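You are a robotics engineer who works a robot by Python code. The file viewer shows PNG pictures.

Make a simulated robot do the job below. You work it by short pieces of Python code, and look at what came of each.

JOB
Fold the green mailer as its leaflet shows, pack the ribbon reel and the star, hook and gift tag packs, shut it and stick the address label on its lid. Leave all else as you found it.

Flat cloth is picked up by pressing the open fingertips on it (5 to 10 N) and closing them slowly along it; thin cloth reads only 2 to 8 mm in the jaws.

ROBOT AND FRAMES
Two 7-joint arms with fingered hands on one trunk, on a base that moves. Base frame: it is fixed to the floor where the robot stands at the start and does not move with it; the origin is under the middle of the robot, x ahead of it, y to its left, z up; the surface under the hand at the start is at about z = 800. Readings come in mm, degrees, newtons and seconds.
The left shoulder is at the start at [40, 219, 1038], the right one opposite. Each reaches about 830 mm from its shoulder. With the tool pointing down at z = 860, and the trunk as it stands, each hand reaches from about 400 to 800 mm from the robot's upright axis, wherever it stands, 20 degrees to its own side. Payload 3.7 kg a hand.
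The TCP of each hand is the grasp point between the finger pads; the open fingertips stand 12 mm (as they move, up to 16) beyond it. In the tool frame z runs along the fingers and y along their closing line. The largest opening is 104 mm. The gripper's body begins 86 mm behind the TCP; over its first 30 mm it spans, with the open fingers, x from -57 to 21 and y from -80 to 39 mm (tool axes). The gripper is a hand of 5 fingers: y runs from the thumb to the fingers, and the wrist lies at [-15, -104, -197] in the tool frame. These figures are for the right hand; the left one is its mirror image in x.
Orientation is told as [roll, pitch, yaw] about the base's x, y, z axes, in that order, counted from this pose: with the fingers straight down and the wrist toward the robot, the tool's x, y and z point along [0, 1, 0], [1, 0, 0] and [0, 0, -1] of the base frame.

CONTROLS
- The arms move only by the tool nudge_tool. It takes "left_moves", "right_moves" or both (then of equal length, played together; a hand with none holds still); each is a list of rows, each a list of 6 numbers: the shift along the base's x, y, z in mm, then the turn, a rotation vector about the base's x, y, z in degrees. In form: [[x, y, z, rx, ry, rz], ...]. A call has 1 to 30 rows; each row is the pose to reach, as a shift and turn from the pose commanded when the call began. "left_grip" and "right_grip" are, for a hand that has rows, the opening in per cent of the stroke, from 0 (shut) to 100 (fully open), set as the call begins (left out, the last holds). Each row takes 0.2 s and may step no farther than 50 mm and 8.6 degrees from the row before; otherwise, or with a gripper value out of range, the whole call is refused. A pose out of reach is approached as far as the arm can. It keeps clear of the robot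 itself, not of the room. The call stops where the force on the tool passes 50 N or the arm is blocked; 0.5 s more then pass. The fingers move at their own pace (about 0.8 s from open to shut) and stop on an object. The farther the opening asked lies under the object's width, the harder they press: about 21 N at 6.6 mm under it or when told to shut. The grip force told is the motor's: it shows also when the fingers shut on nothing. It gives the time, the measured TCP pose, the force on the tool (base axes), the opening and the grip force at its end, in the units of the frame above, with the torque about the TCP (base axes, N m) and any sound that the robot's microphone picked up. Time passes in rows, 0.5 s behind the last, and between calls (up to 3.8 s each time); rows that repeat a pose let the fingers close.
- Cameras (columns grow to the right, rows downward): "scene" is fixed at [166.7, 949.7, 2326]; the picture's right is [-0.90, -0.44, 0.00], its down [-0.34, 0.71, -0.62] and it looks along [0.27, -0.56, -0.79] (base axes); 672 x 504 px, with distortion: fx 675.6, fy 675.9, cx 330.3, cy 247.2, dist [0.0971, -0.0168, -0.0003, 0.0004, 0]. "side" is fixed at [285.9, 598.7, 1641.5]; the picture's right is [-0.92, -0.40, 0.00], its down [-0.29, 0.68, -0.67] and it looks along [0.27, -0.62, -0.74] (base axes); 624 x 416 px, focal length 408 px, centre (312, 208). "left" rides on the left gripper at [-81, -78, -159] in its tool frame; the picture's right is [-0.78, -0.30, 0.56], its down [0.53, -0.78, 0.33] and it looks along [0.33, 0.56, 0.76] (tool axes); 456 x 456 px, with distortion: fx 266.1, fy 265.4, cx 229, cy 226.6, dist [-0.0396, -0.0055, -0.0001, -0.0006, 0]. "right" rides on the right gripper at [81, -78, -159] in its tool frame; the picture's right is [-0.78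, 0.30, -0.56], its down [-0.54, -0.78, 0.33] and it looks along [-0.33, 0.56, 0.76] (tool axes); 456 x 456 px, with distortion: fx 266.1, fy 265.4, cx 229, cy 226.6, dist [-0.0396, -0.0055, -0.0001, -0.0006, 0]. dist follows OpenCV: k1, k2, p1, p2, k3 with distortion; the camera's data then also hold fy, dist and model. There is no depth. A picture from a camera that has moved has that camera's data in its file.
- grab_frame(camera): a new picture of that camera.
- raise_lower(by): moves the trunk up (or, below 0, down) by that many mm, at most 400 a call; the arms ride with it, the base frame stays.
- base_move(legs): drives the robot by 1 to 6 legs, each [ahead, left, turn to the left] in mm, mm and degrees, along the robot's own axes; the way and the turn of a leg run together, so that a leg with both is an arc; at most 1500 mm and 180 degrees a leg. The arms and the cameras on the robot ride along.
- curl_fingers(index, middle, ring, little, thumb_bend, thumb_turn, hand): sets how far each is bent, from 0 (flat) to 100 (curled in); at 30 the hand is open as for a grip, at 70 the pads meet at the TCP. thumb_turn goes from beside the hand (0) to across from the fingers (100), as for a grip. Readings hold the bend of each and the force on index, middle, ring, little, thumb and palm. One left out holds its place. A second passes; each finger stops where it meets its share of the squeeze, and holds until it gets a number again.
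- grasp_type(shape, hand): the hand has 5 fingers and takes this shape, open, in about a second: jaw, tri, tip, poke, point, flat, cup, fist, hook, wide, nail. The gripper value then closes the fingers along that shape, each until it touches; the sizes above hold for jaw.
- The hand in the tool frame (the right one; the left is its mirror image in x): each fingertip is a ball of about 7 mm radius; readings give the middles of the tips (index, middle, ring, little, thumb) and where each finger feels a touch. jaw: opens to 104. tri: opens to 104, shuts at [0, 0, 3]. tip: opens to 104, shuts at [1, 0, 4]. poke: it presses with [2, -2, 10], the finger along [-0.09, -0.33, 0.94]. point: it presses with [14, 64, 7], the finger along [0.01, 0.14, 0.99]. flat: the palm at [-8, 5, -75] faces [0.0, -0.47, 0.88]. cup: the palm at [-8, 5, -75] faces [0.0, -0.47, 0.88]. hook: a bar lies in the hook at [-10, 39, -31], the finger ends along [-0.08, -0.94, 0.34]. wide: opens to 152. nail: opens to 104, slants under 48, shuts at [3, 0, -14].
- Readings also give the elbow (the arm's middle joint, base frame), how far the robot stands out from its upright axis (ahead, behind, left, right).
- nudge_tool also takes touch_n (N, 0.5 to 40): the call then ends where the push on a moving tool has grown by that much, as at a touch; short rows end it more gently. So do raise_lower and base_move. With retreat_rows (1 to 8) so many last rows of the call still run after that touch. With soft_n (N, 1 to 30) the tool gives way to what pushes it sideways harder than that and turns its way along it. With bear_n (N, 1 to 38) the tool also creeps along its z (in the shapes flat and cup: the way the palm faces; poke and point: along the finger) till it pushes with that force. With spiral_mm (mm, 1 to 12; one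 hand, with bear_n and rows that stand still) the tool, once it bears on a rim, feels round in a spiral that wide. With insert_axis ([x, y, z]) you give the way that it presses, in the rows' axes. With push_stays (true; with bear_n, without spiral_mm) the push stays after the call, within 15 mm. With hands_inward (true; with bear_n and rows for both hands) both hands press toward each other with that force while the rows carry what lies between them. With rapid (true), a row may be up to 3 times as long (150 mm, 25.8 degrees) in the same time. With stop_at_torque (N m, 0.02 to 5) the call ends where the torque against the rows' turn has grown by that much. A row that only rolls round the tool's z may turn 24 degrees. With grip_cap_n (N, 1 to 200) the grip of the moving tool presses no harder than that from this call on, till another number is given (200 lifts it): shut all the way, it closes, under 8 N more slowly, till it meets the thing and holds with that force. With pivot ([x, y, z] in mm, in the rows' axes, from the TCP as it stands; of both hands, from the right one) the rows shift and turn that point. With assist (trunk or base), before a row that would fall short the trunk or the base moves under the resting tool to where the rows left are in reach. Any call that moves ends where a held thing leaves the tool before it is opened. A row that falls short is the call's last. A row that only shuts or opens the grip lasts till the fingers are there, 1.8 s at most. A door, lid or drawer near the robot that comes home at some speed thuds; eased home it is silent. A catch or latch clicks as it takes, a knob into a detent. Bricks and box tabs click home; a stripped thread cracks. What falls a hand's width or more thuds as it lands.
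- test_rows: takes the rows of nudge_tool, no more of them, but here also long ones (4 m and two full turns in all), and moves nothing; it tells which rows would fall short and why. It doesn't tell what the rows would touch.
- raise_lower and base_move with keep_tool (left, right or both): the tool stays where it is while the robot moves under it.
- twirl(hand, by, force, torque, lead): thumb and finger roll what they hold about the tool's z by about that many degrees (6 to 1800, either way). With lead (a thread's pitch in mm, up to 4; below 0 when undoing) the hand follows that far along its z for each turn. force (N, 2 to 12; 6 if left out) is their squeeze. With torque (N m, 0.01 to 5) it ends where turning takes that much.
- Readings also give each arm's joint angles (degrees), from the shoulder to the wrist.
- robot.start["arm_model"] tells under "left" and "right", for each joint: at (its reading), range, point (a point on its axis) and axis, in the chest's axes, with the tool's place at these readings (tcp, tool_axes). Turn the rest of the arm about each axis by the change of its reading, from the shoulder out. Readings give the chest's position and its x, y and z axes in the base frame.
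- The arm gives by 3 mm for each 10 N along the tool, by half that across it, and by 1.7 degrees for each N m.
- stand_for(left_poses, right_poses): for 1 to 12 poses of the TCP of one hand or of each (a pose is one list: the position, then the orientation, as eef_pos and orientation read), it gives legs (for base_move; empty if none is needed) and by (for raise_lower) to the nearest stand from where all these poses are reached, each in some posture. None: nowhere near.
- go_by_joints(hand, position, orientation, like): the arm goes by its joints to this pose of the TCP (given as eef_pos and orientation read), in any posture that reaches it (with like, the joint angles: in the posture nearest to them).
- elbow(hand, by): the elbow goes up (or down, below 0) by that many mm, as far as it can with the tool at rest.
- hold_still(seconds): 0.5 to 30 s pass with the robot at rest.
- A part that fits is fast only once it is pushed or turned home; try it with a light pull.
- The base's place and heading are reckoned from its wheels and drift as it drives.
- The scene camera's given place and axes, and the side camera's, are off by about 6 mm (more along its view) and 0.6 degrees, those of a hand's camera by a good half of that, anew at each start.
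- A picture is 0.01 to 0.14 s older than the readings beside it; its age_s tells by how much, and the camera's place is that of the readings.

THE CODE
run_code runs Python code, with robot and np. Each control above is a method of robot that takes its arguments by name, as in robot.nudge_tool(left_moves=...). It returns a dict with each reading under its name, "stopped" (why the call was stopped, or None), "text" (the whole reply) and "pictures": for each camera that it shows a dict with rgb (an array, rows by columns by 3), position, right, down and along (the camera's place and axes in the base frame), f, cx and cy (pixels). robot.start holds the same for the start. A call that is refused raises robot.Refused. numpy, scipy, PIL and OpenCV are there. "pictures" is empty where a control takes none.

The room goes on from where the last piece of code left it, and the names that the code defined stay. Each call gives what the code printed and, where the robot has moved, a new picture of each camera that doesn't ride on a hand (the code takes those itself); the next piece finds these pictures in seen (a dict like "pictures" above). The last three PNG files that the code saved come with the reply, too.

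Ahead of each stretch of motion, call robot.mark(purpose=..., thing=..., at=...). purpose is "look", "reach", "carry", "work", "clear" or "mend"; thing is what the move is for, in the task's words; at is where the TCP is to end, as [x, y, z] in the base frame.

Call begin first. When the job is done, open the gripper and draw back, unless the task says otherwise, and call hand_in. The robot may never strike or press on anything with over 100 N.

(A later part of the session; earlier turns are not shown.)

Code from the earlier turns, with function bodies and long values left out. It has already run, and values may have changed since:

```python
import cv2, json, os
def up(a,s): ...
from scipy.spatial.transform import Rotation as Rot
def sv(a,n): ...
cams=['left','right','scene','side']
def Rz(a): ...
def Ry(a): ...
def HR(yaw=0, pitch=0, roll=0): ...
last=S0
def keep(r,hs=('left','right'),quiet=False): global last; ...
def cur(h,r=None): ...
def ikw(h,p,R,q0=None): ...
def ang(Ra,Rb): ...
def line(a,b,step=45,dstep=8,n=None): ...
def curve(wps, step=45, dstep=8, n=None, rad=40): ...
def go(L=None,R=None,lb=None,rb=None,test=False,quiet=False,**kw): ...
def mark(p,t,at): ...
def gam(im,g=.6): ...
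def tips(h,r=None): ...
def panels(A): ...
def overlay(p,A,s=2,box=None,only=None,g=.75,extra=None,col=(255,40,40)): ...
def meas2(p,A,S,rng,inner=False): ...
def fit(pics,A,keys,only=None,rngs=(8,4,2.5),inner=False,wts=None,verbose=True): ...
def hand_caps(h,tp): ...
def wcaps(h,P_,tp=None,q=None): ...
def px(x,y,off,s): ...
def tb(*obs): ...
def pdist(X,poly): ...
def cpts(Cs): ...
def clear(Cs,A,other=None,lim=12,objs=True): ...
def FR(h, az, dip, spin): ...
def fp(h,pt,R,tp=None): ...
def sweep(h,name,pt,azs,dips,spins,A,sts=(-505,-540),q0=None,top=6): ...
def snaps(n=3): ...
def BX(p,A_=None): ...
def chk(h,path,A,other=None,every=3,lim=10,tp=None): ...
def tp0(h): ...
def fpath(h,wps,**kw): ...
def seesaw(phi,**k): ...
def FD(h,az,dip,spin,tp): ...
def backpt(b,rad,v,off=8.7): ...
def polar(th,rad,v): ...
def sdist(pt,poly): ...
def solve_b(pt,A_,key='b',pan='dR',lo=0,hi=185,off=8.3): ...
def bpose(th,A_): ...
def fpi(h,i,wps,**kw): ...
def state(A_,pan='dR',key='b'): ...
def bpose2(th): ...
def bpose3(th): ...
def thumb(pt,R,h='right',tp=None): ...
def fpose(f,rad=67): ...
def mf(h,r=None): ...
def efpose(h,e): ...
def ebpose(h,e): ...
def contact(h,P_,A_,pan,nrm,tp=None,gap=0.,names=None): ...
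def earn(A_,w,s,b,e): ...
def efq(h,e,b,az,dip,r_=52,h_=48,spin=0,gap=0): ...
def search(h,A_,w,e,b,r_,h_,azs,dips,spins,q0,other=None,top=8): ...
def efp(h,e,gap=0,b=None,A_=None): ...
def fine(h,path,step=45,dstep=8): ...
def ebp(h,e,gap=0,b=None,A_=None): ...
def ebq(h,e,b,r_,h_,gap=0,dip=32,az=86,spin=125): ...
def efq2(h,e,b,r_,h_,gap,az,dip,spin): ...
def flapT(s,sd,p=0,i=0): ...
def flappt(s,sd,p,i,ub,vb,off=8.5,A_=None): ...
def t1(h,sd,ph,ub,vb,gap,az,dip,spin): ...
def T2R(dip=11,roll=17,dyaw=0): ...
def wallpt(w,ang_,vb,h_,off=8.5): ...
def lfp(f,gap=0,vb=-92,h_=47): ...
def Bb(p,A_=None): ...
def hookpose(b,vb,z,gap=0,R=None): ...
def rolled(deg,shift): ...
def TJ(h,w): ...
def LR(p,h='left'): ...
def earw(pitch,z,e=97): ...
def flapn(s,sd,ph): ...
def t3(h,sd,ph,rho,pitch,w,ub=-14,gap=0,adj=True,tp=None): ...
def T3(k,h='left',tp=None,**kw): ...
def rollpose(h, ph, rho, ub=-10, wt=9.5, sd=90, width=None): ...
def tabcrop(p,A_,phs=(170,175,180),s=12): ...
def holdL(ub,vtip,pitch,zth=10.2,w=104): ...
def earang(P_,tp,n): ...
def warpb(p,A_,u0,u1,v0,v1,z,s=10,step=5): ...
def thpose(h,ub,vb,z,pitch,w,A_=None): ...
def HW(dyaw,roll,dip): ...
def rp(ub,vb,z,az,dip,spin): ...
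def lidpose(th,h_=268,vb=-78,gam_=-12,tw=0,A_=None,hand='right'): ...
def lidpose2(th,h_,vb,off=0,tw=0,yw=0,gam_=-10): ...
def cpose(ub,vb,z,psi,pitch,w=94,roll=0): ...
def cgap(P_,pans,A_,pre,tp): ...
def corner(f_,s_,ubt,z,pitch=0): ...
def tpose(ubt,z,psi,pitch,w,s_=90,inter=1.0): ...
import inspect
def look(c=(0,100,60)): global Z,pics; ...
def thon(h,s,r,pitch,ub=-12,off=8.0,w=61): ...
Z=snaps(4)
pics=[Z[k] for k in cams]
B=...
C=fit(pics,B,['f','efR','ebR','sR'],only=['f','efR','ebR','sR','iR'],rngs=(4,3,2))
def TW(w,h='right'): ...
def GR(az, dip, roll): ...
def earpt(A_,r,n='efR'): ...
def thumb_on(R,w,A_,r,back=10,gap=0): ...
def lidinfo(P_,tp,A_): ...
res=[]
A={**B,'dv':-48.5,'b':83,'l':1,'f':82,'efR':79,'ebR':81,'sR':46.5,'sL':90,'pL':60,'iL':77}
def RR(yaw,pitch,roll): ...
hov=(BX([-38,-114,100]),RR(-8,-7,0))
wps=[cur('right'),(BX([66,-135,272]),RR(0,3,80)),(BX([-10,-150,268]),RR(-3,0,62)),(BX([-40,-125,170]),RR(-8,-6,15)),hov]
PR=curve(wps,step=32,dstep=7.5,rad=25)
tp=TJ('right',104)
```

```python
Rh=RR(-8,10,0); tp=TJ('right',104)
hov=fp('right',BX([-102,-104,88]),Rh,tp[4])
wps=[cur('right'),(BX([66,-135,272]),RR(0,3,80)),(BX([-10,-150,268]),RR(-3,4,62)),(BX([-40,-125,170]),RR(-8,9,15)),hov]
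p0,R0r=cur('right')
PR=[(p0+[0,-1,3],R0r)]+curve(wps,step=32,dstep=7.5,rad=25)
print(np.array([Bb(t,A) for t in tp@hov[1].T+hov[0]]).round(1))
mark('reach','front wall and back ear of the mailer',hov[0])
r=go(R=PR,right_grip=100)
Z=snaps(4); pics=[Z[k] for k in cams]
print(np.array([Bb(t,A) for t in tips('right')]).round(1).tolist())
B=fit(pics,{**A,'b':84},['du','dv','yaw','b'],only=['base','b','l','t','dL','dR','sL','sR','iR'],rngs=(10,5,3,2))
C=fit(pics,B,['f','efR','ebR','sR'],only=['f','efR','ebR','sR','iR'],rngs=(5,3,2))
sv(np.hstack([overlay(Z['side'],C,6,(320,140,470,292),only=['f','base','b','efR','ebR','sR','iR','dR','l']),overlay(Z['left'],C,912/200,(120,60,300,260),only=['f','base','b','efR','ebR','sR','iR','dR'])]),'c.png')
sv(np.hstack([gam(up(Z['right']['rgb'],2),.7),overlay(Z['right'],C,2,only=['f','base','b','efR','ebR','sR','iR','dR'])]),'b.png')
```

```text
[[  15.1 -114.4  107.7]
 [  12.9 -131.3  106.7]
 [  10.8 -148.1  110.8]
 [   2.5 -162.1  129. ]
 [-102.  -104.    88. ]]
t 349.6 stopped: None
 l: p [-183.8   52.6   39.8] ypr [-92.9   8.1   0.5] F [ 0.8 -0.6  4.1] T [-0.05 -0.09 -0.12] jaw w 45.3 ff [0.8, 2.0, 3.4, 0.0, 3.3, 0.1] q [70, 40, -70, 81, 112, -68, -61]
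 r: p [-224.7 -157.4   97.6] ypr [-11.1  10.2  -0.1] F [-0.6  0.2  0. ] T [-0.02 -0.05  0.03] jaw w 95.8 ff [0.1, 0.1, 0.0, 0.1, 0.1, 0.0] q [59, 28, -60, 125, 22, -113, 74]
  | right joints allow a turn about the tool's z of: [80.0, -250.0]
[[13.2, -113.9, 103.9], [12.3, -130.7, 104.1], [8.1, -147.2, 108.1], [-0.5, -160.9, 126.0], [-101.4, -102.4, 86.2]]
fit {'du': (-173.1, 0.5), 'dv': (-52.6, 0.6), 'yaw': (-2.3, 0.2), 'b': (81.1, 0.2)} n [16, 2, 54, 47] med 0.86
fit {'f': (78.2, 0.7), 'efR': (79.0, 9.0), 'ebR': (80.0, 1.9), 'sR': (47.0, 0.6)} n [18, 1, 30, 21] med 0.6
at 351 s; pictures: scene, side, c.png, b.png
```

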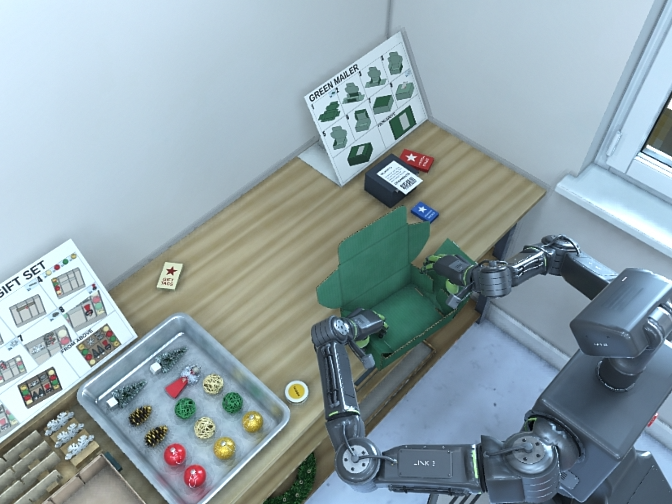

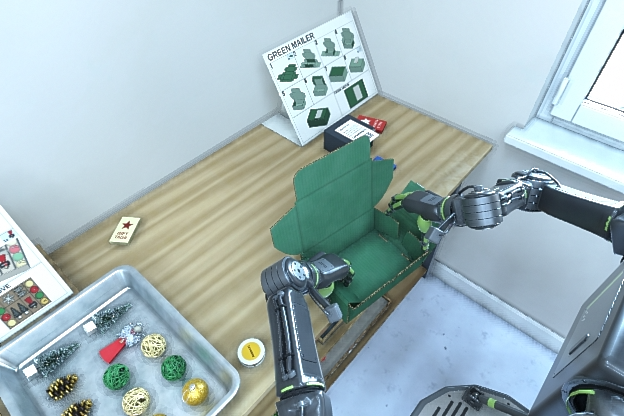

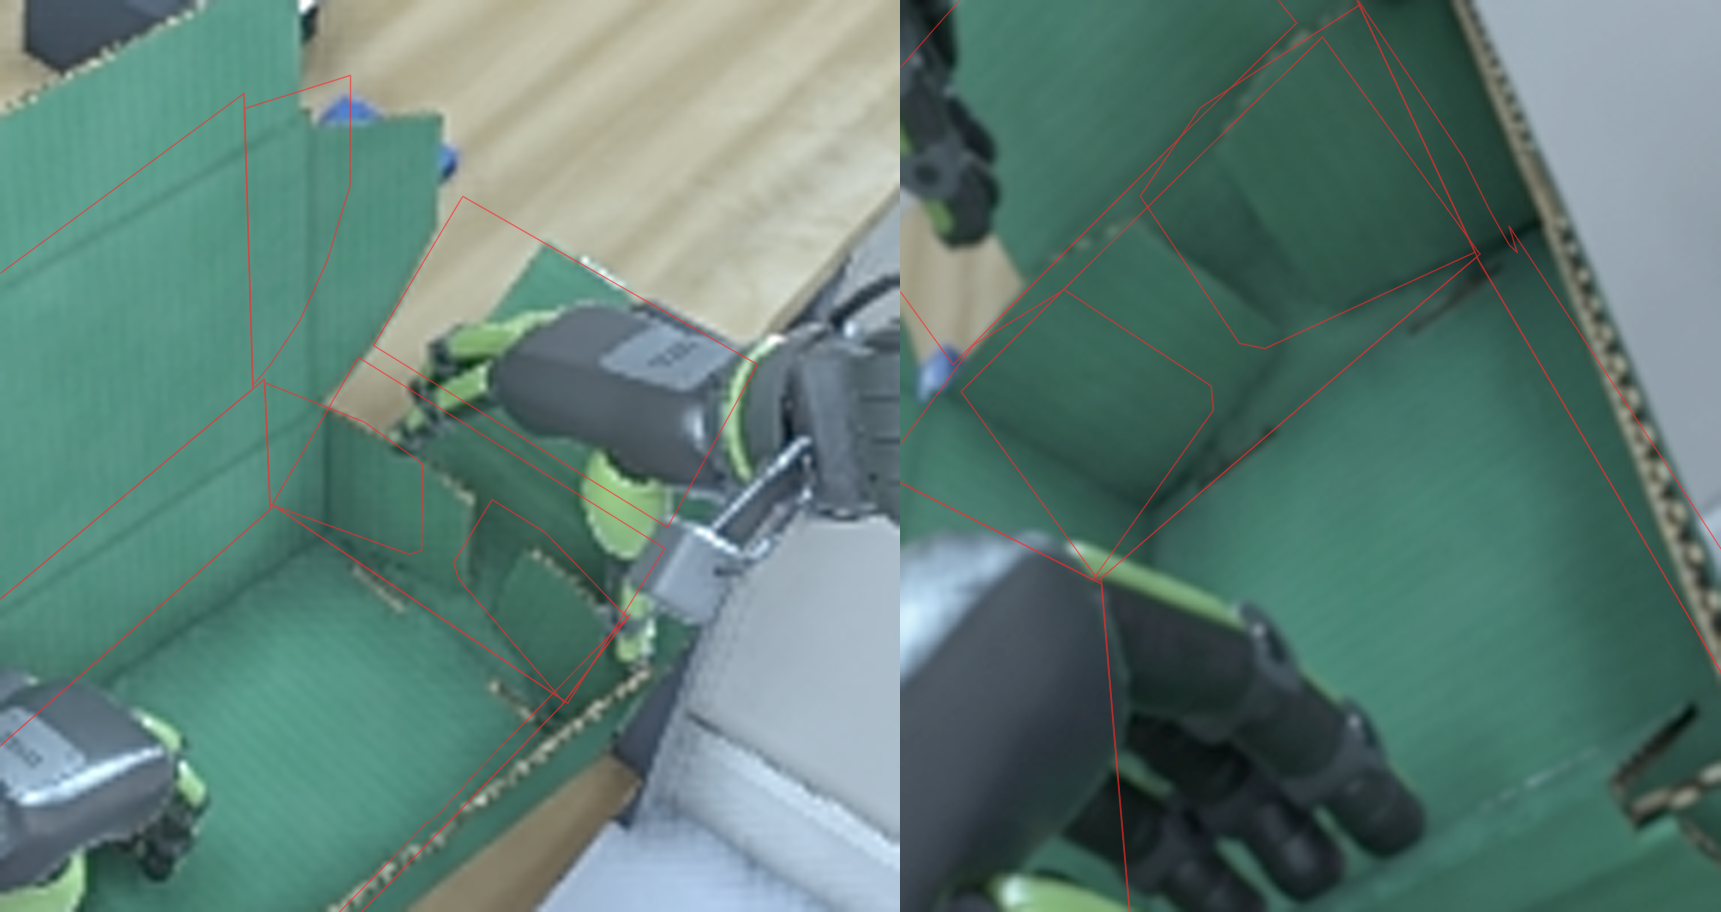

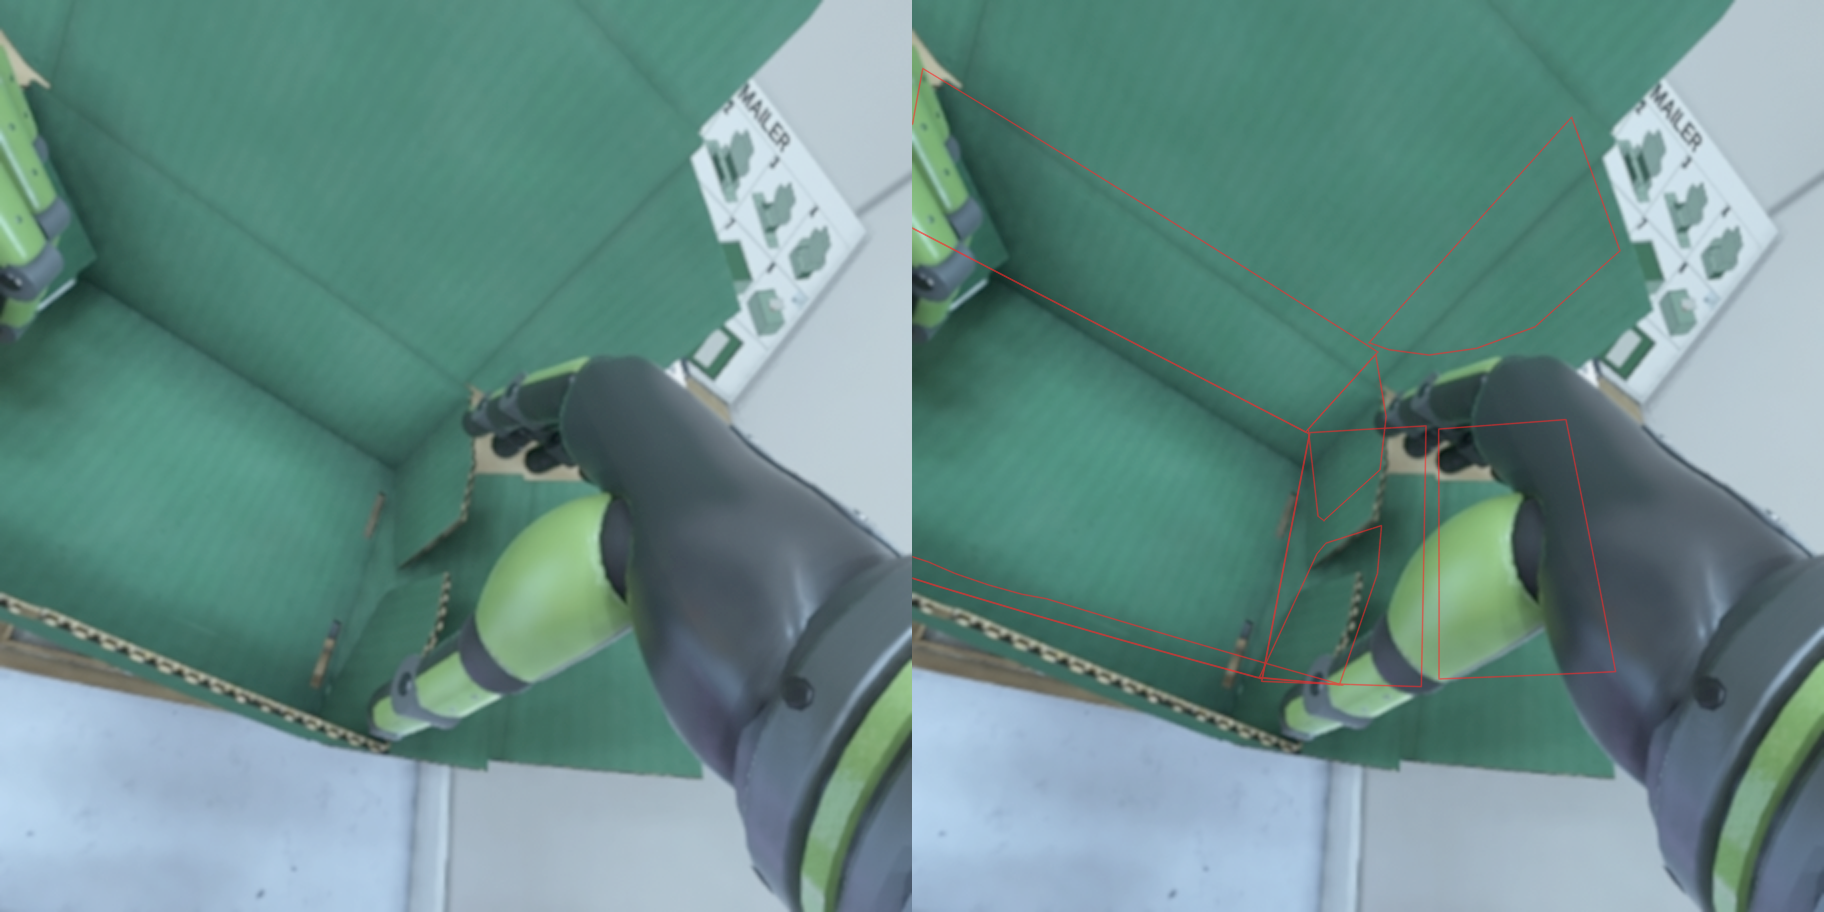

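```python
B=fit(pics,{**A,'b':82,'du':-188,'dv':-48,'yaw':-9},['du','dv','yaw','b'],only=['base','b','l','t','dL','dR','sL','sR','iR'],rngs=(14,9,5,3,2))
C=fit(pics,B,['f','efR','ebR','sR','l'],only=['f','efR','ebR','sR','iR','l','t'],rngs=(5,3,2))
sv(np.hstack([overlay(Z['side'],C,4,(260,120,470,348),only=['f','base','b','efR','ebR','sR','iR','dR','l','sL']),overlay(Z['left'],C,2)]),'c.png')
sv(np.hstack([overlay(Z['right'],C,2,only=['f','base','b','efR','ebR','sR','iR','dR']),overlay(Z['right'],C,5,(130,200,310,382),only=['f','base','b','efR','ebR'])[:,:][0:912] if 0 else cv2.resize(overlay(Z['right'],C,5,(130,200,310,380),only=['f','base','b','efR','ebR']),(912,912))]),'b.png')
print(np.array([Bb(t,B) for t in tips('right')]).round(1).tolist());print(np.array([Bb(t,B) for t in tips('left')]).round(1).tolist())
```

```text
fit {'du': (-184.0, 0.4), 'dv': (-46.9, 0.3), 'yaw': (-10.7, 0.1), 'b': (80.6, 0.2)} n [19, 24, 78, 77] med 0.51
fit {'f': (81.0, 0.2), 'efR': (79.0, 9.0), 'ebR': (75.6, 2.1), 'sR': (47.2, 0.3), 'l': (0.7, 0.2)} n [15, 34, 51, 46] med 0.39
[[38.4, -110.8, 103.9], [39.8, -127.6, 104.1], [38.0, -144.5, 108.1], [31.4, -159.3, 126.0], [-76.8, -115.6, 86.2]]
[[-20.2, 66.1, 40.7], [-3.2, 67.5, 40.4], [13.2, 71.5, 43.8], [26.9, 78.8, 56.2], [-22.4, 124.1, 33.9]]
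at 351 s; pictures: c.png, b.png
```

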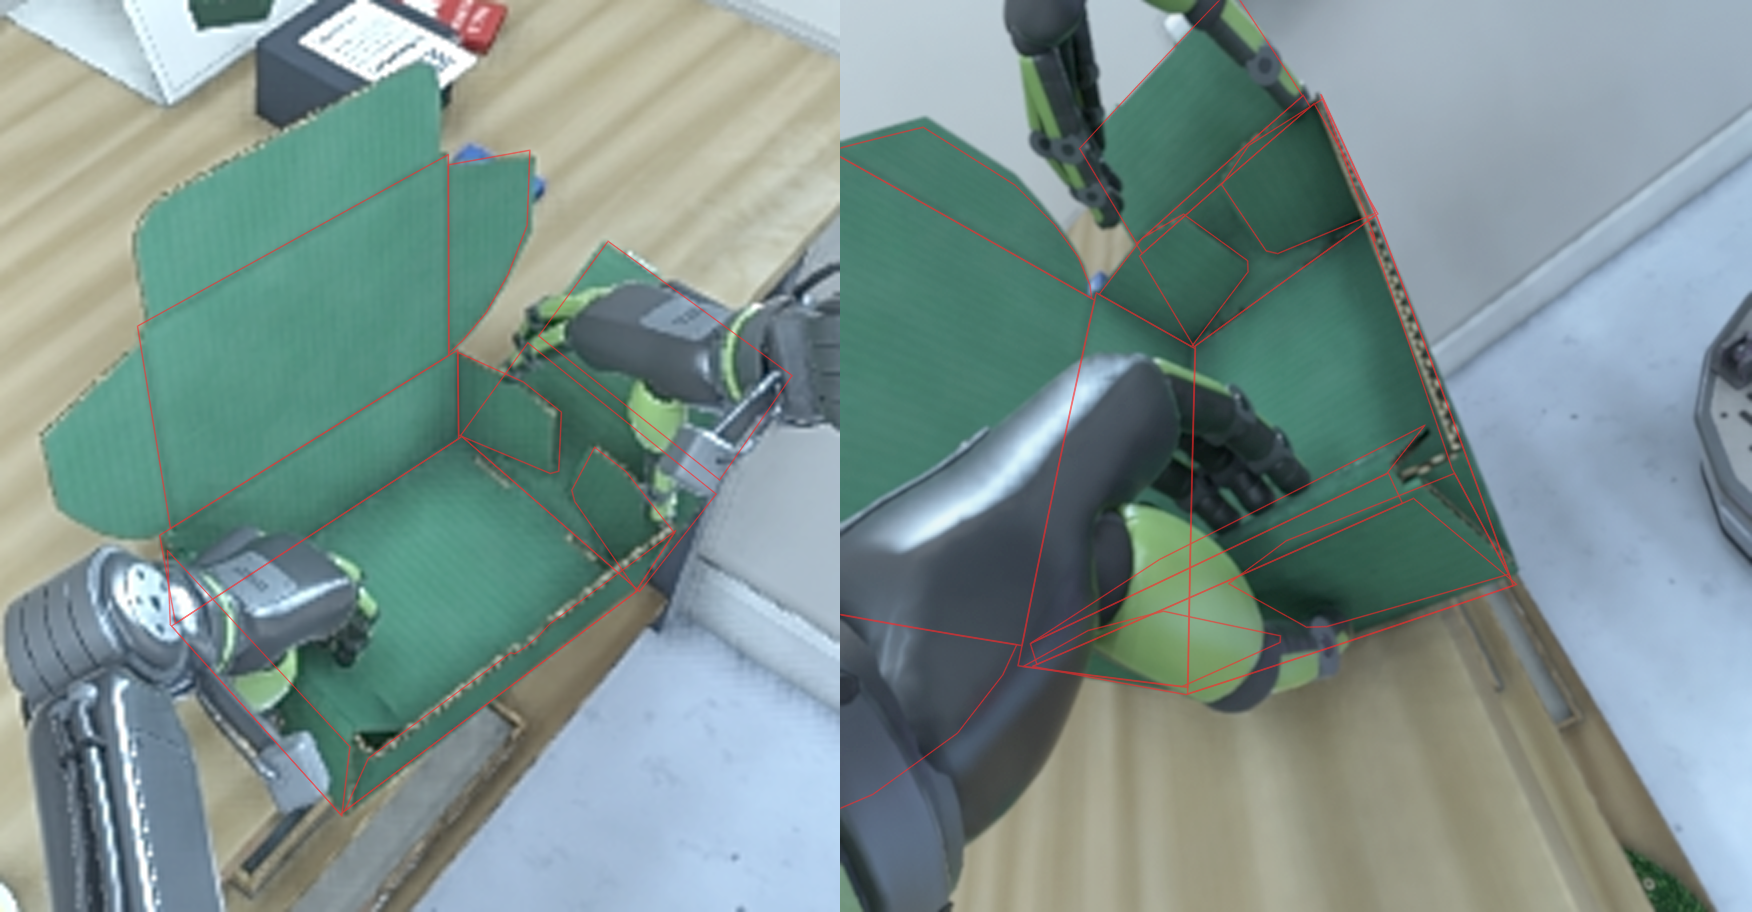

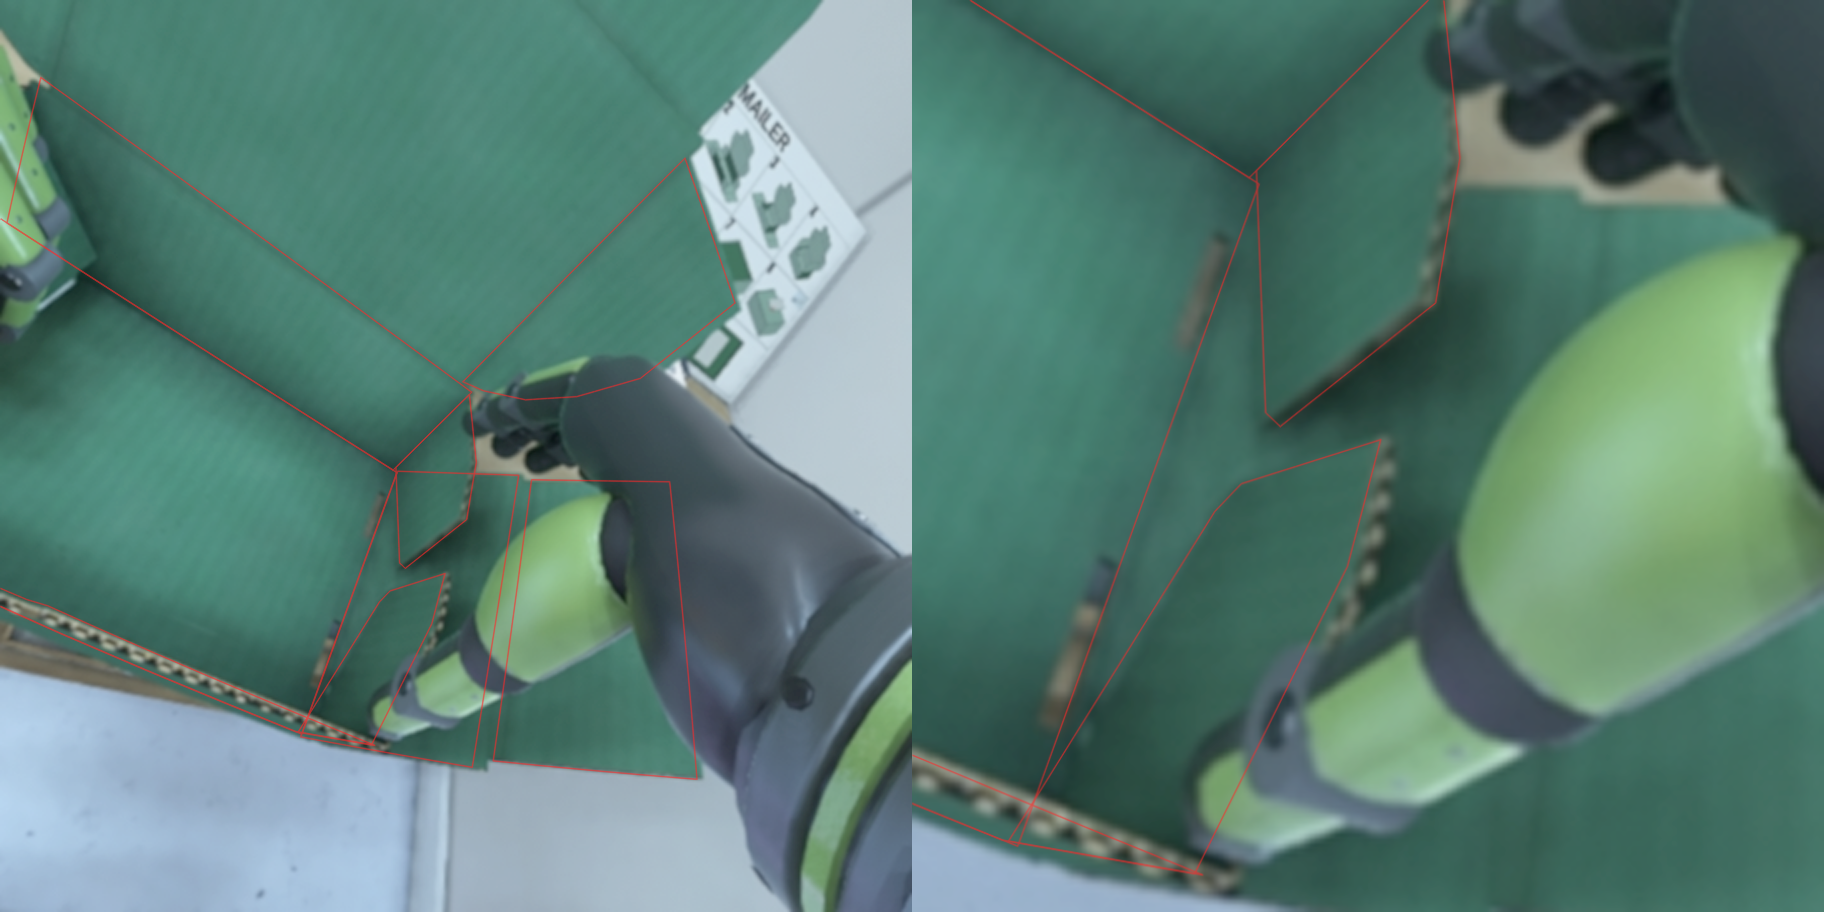

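```python
A={**C}
mark('reach','front wall and back ear of the mailer',BX([-30,-117,85]))
keep(robot.grasp_type(shape='wide',hand='right'),quiet=True)
print(last['right_gripper_width'],last['right_fingertips'])
tp=TW(136); Rh=RR(-8,7,0)
e=earpt(A,45,'ebR'); print(Bb(e,A))
gv=(tp[0]+tp[1])/2
tgt=fp('right',e+[0,0,4],Rh,gv); hov=(tgt[0]+[0,0,22],Rh)
print(np.array([Bb(t,A) for t in tp@tgt[1].T+tgt[0]]).round(1))
print(clear(wcaps('right',tgt,tp),A,wcaps('left',cur('left'))))
print(cur('right')[0],hov[0])
r=go(R=line(cur('right'),hov,n=3),right_grip=136/1.52)
Z=snaps(3); pics=[Z[k] for k in cams]
B=fit(pics,A,['du','dv','yaw','b'],only=['base','b','l','t','dL','dR','sL','sR','iR'],rngs=(5,3,2))
C=fit(pics,B,['f','ebR'],only=['f','efR','ebR'],rngs=(4,3,2))
print(last['right_fingertips']); print(np.array([Bb(t,B) for t in tips('right')]).round(1).tolist(), Bb(earpt(C,45,'ebR'),C))
sv(np.hstack([overlay(Z['right'],C,2,only=['f','base','b','efR','ebR','sR','iR','dR']),overlay(Z['side'],C,7.6,(360,170,480,290),only=['f','base','b','efR','ebR'])]),'b.png')
```

```text
150.5 [[6.1, 81.3, -13.5], [-11.7, 80.5, -10.3], [-28.0, 82.1, -16.1], [-45.0, 74.5, -33.4], [-0.5, -82.4, -14.5]]
[  46.37562465 -129.06839813   79.5389145 ]
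[[  47.5 -120.6   84.3]
 [  45.3 -137.5   82.8]
 [  43.  -154.3   86.3]
 [  35.  -168.9  105.8]
 [-100.4 -106.4   66.1]]
{'t3-f': -2.1, 'm3-ebR': 0.3, 't2-f': 1.0, 'i3-ebR': 1.1, 't3-efR': 5.1, 't2-efR': 7.5}
[-224.70133825 -157.35144207   98.        ] [-230.87208381 -157.00895763   89.35821702]
t 353.4 stopped: None
 l: p [-183.9   52.8   39.7] ypr [-92.9   8.1   0.5] F [ 0.4 -0.7  4.7] T [-0.05 -0.09 -0.13] jaw w 44.3 ff [0.3, 1.6, 4.4, 0.0, 3.9, 0.0] q [70, 40, -70, 81, 112, -68, -61]
 r: p [-230.8 -157.1   90.3] ypr [-18.7   7.   -0.1] F [ 0.2 -0.2  0.8] T [-0.03 -0.01  0.  ] wide w 140.7 ff [0.0, 0.0, 0.1, 0.0, 0.0, 0.0] q [67, 28, -69, 123, 30, -116, 89]
  | right joints allow a turn about the tool's z of: [70.0, -260.0]
fit {'du': (-183.3, 0.3), 'dv': (-47.3, 0.3), 'yaw': (-10.2, 0.1), 'b': (80.7, 0.1)} n [18, 21, 77, 74] med 0.39
fit {'f': (80.9, 0.2), 'ebR': (75.4, 2.1)} n [7, 15, 9, 19] med 0.37
[[7.0, 74.0, -8.1], [-10.7, 74.4, -6.2], [-28.2, 76.5, -10.8], [-43.8, 70.9, -31.1], [0.1, -76.0, -8.6]]
[[45.3, -120.2, 107.3], [43.3, -137.8, 105.5], [42.2, -155.4, 110.4], [32.0, -169.6, 129.9], [-103.0, -105.0, 89.6]] [  46.27871539 -129.21685291   79.47823046]
at 353 s; pictures: scene, side, b.png
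```

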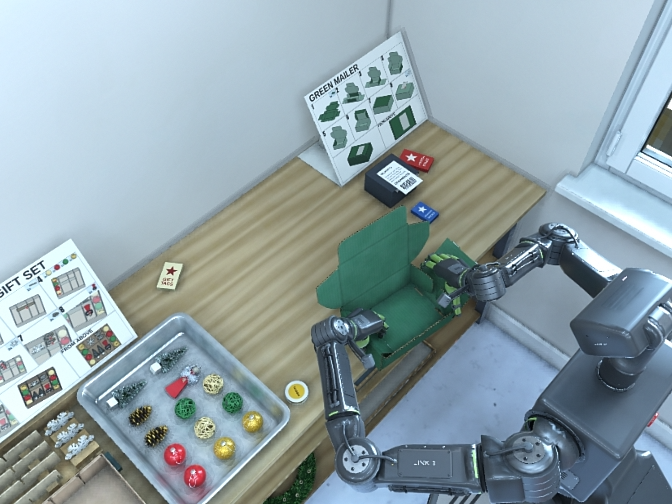

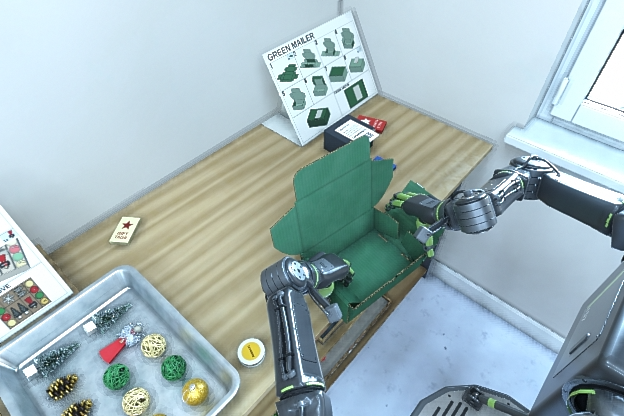

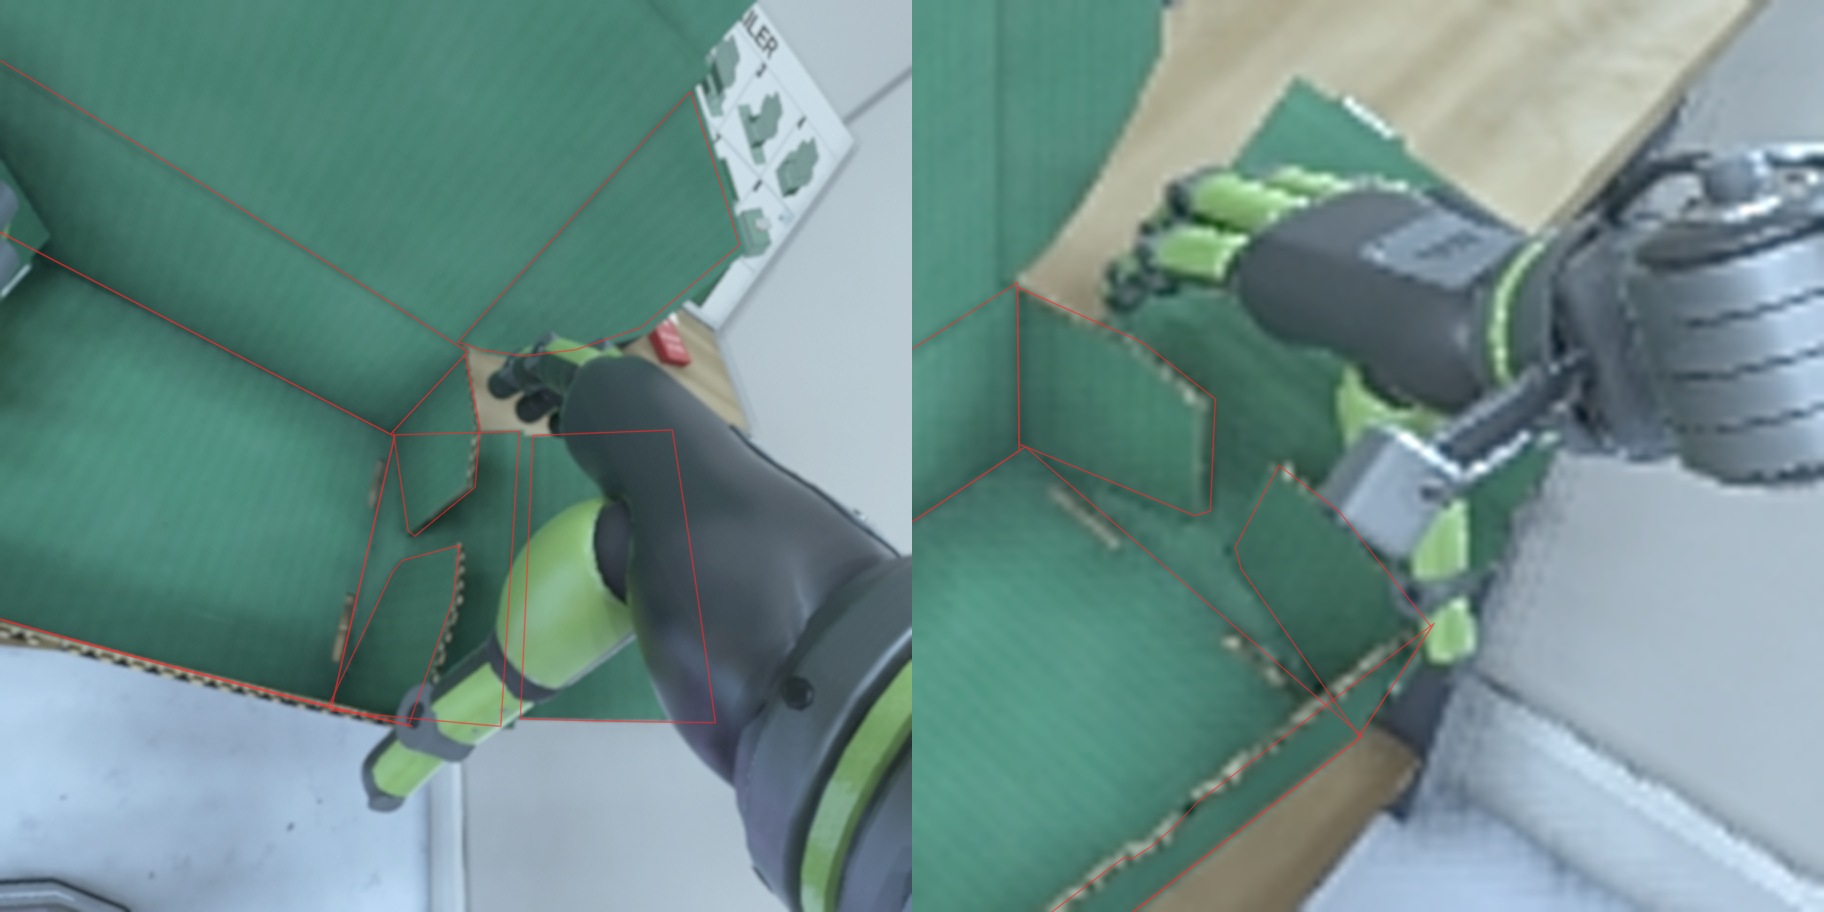

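```python
A={**C}
p0,R0r=cur('right'); d=Rz(A['yaw'])@np.array([-2.,0,0])
mark('work','front wall and back ear of the mailer',p0+d+[0,0,-26])
r=go(R=[(p0+d+[0,0,-z],R0r) for z in (5,10,15,19,22,25,28,31)],touch_n=2.5)
def lookR():
    global Z,pics,B,C
    Z=snaps(3); pics=[Z[k] for k in cams]
    B=fit(pics,A,['du','dv','yaw','b'],only=['base','b','l','t','dL','dR','sL','sR','iR'],rngs=(7,4,3,2))
    C=fit(pics,B,['f','ebR'],only=['f','efR','ebR'],rngs=(6,4,3,2))
    print(last.get('right_touch')); print(np.array([Bb(t,B) for t in tips('right')]).round(1).tolist(), Bb(earpt(C,45,'ebR'),C))
    sv(np.hstack([overlay(Z['right'],C,2,only=['f','base','b','efR','ebR','sR','iR','dR']),overlay(Z['left'],C,2,only=['f','base','b','efR','ebR'])]),'b.png')
lookR()
```

```text
t 355.5 stopped: stopped in row 8 (right hand): the force on the tool changed by as much as was asked; the commanded pose now lies on the row's line, as far along as the tool got
 l: p [-183.9   52.4   39.9] ypr [-93.2   8.3   0.6] F [ 0.2 -0.6  1.9] T [-0.05 -0.04 -0.11] jaw w 45.4 ff [0.2, 1.0, 2.9, 0.0, 3.5, 0.0] q [70, 40, -70, 81, 112, -68, -62]
 r: p [-232.3 -155.4   64.5] ypr [-18.6   7.3  -0.1] F [ 0.3 -0.2  1.1] T [-0.01 -0.06 -0.02] wide w 137.0 ff [0.8, 0.0, 0.1, 0.0, 0.3, 0.0] q [70, 30, -78, 123, 31, -110, 95]
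  | right joints allow a turn about the tool's z of: [70.0, -260.0]
  | stopped in row 8 (right hand): the force on the tool changed by as much as was asked; the commanded pose now lies on the row's line, as far along as the tool got
fit {'du': (-184.3, 0.4), 'dv': (-46.3, 0.3), 'yaw': (-10.6, 0.1), 'b': (80.7, 0.1)} n [18, 18, 82, 83] med 0.56
fit {'f': (81.6, 0.2), 'ebR': (74.2, 3.2)} n [9, 14, 10, 18] med 0.5
[[2.4, 79.7, -3.7], None, None, None, None]
[[46.4, -120.4, 82.5], [44.2, -136.4, 81.1], [42.9, -154.3, 85.0], [32.7, -168.6, 104.4], [-103.9, -106.0, 62.6]] [  46.56039387 -130.0956902    79.45795887]
at 355 s; pictures: scene, side, b.png
```

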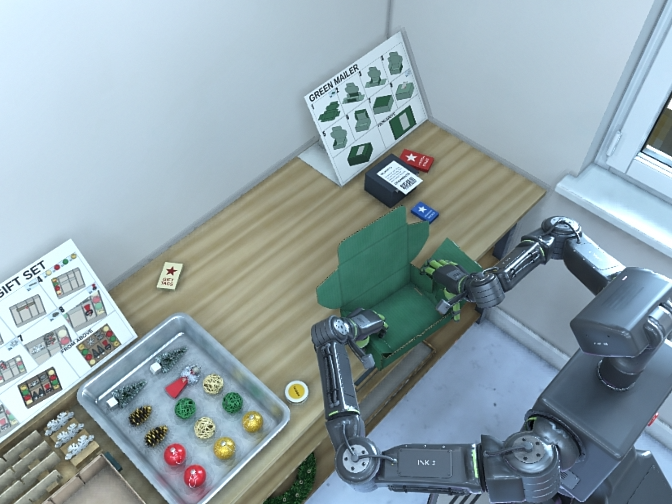

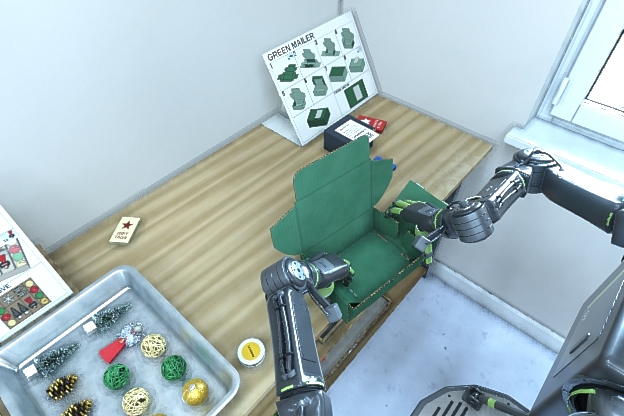

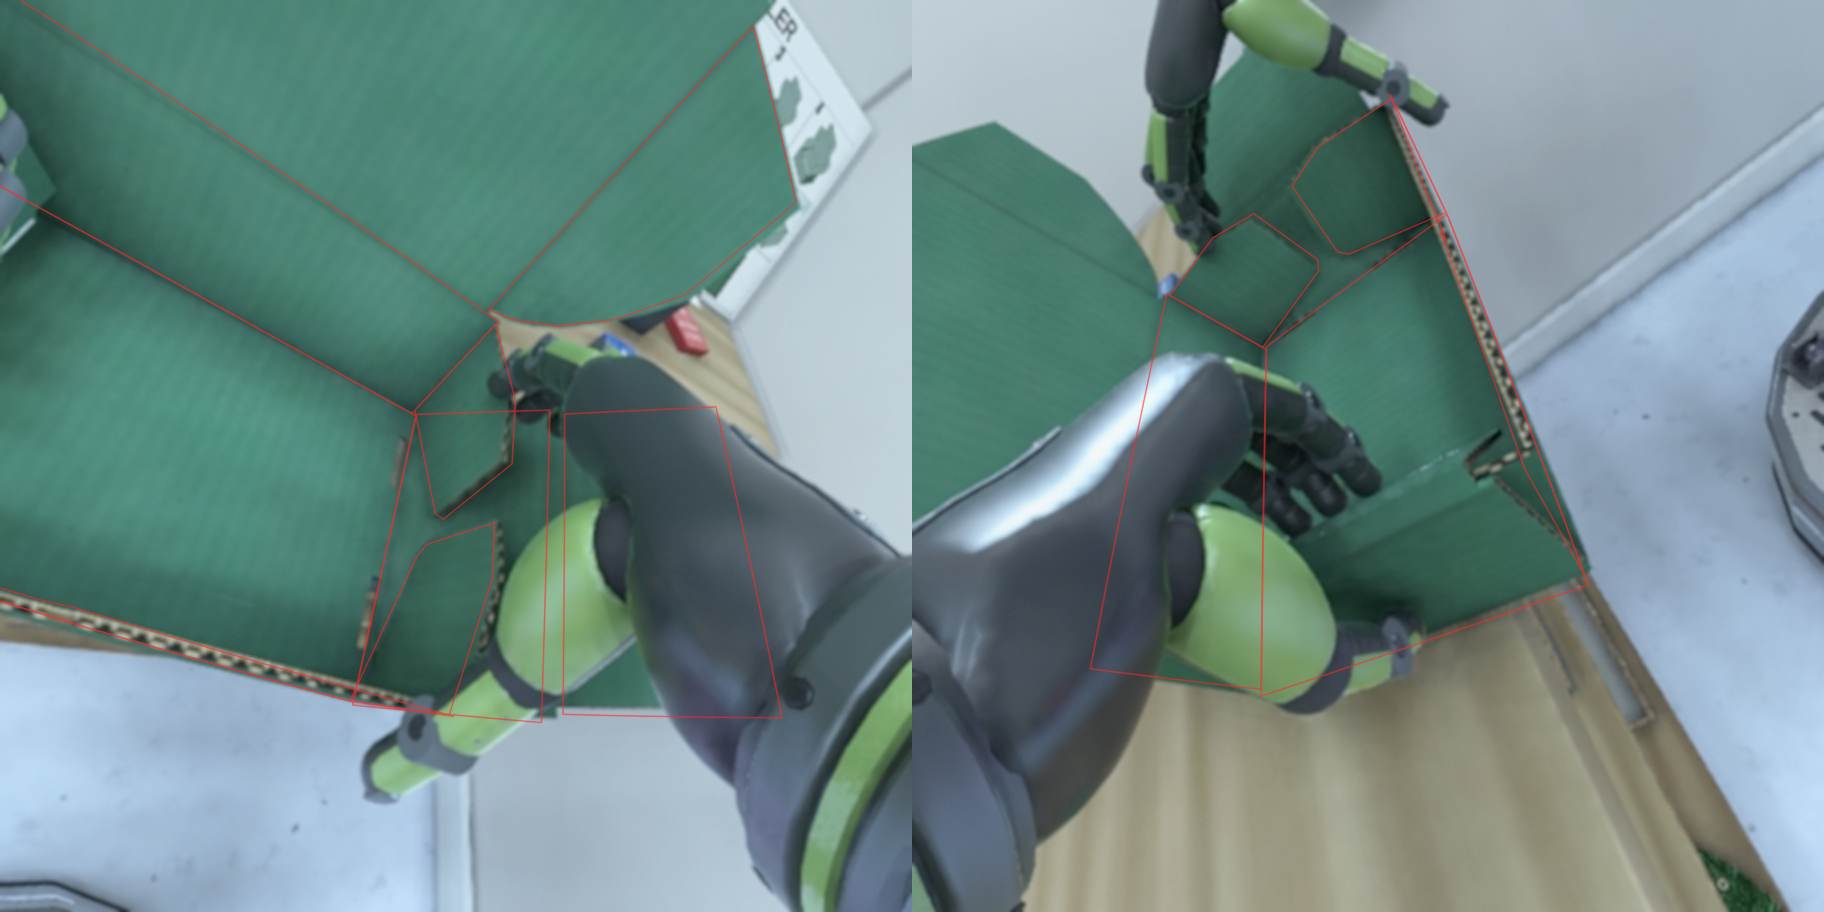

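```python
A={**C}
p0,R0r=cur('right'); Ry_=Rz(A['yaw'])
def st(du,dv,dz,yw): return (p0+Ry_@np.array([du,dv,dz]),Rz(yw)@R0r)
r=go(R=[st(0,0,-3,0),st(.5,1,-4,.7),st(1,2,-4,1.4),st(1.5,2.5,-4,2),st(1.5,2.5,-4,2)],right_grip=120/1.52,grip_cap_n=7)
lookR()
```

```text
t 357.0 stopped: None
 l: p [-184.1   52.6   39.8] ypr [-93.    8.2   0.5] F [0.5 0.2 0.6] T [-0.02 -0.03 -0.03] jaw w 45.0 ff [0.4, 1.0, 2.1, 0.0, 3.0, 0.0] q [70, 40, -70, 81, 112, -68, -62]
 r: p [-230.7 -154.    64.6] ypr [-16.9   8.3   0.2] F [-0.8 -0.5  6.8] T [-0.1  -0.48  0.04] wide w 122.9 ff [6.9, 0.0, 0.0, 0.0, 0.8, 0.0] q [70, 30, -78, 123, 30, -109, 94]
  | right joints allow a turn about the tool's z of: [70.0, -260.0]
fit {'du': (-182.2, 0.4), 'dv': (-47.2, 0.3), 'yaw': (-8.7, 0.1), 'b': (86.4, 0.1)} n [17, 17, 89, 83] med 0.57
fit {'f': (81.8, 0.2), 'ebR': (76.8, 6.2)} n [9, 12, 11, 19] med 0.5
[[0.8, 75.9, 0.7], None, None, None, [0.2, -56.8, -20.9]]
[[37.7, -116.6, 78.3], [31.8, -133.1, 74.8], [28.5, -148.9, 77.1], [21.3, -163.7, 96.1], [-95.2, -104.2, 57.7]] [  38.3494859  -128.1119568    75.94367551]
at 357 s; pictures: scene, side, b.png
```

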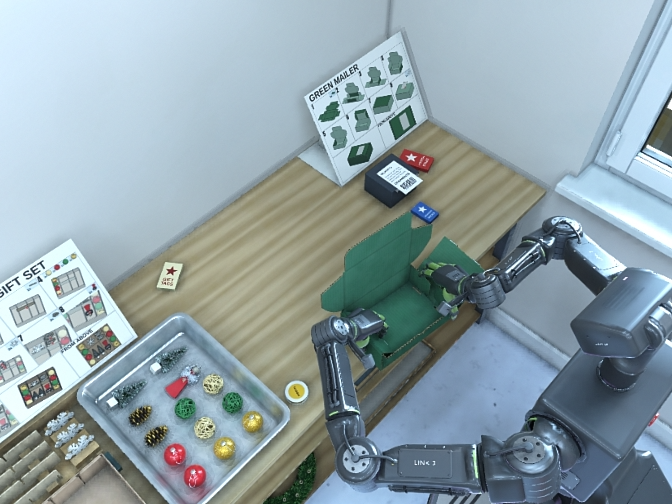

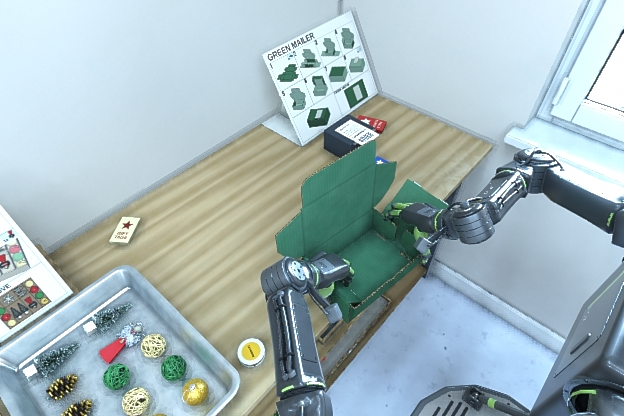

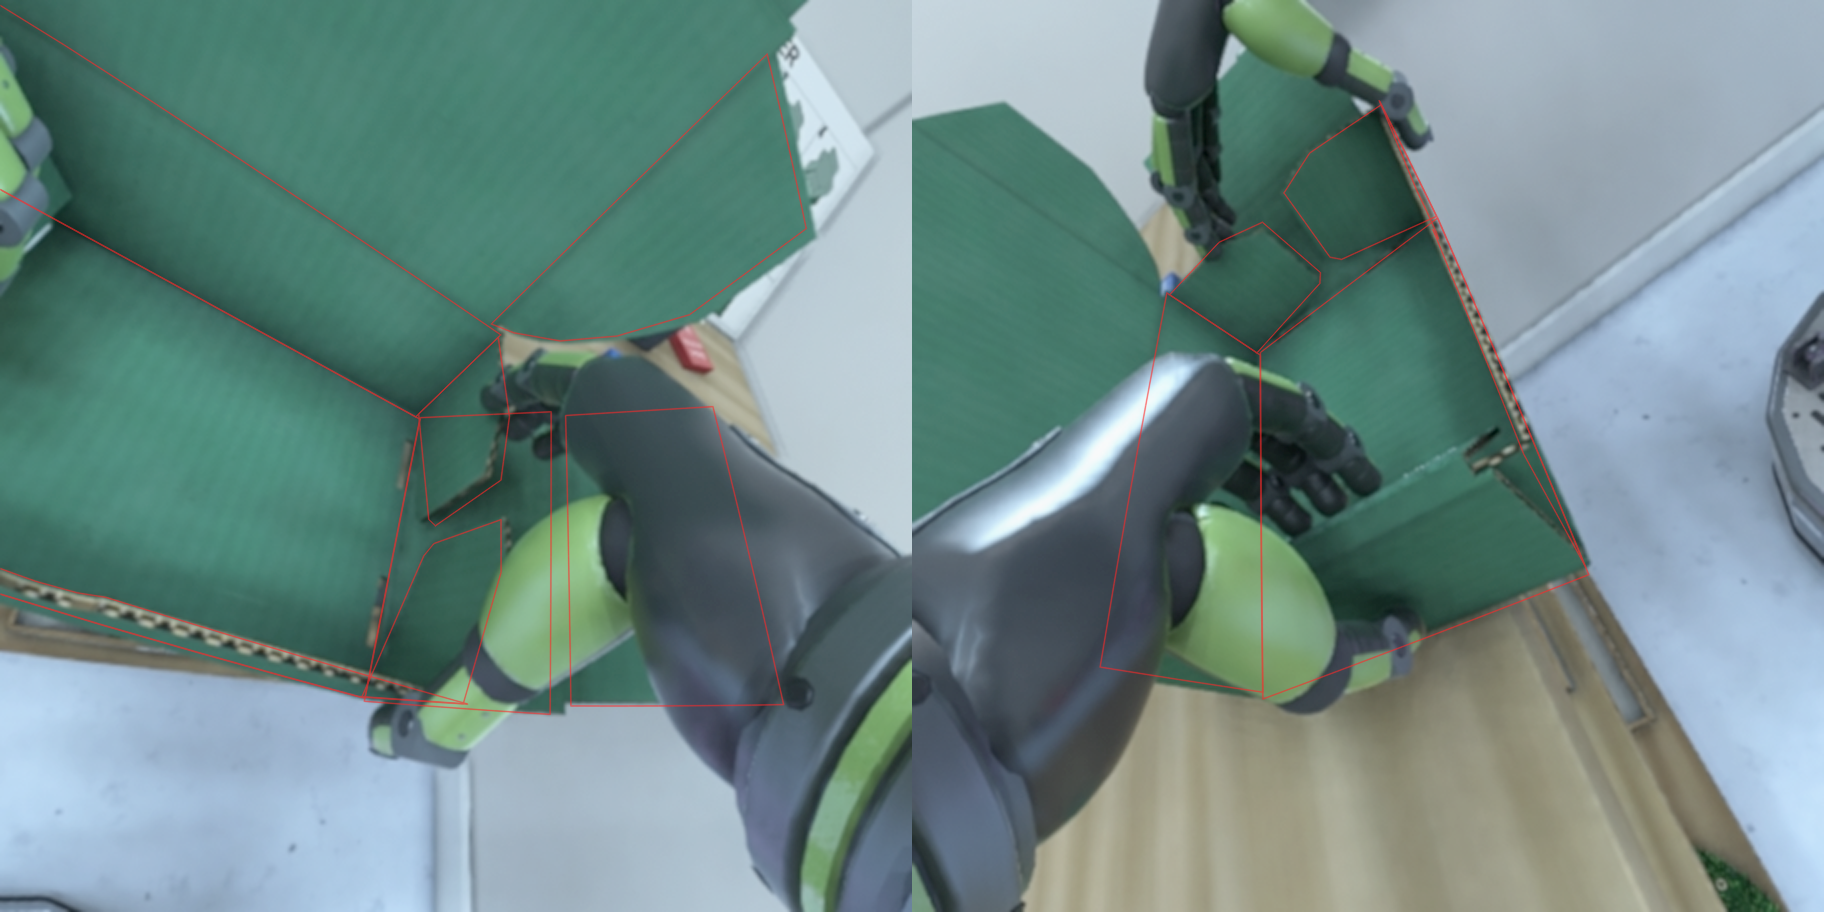

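```python
A={**C,'ebR':82}
p0,R0r=cur('right'); Ry_=Rz(A['yaw'])
r=go(R=[st(.5,.3,0,.3),st(1,.6,0,.6),st(1.5,1,0,1),st(2,1.3,0,1.3),st(2.5,1.5,0,1.5),st(2.5,1.5,0,1.5)],right_grip=97/1.52,grip_cap_n=12)
lookR()
```

```text
t 358.7 stopped: None
 l: p [-183.6   52.6   40. ] ypr [-92.9   8.2   0.5] F [0.8 0.5 1.7] T [-0.02 -0.01  0.05] jaw w 44.0 ff [2.1, 0.1, 0.8, 0.0, 2.5, 0.1] q [70, 40, -70, 81, 112, -68, -61]
 r: p [-227.7 -153.7   61. ] ypr [-15.1   6.7   0.1] F [-0.9  0.6  0.9] T [ 0.01 -0.02 -0.03] wide w 110.3 ff [0.1, 0.2, 0.1, 0.1, 1.1, 0.0] q [70, 31, -78, 122, 31, -106, 92]
  | right joints allow a turn about the tool's z of: [70.0, -260.0]
fit {'du': (-176.5, 0.3), 'dv': (-48.2, 0.3), 'yaw': (-5.7, 0.1), 'b': (96.8, 0.2)} n [38, 8, 63, 57] med 0.45
fit {'f': (81.3, 0.2), 'ebR': (45.4, 6.5)} n [18, 5, 16, 16] med 0.25
[None, None, None, None, [2.2, -48.7, -21.2]]
[[17.6, -113.4, 65.2], [18.4, -130.8, 65.3], [11.0, -145.5, 67.5], [3.7, -161.2, 84.5], [-98.2, -100.3, 52.8]] [  37.3433588  -149.52064929   69.0396249 ]
at 359 s; pictures: scene, side, b.png
```

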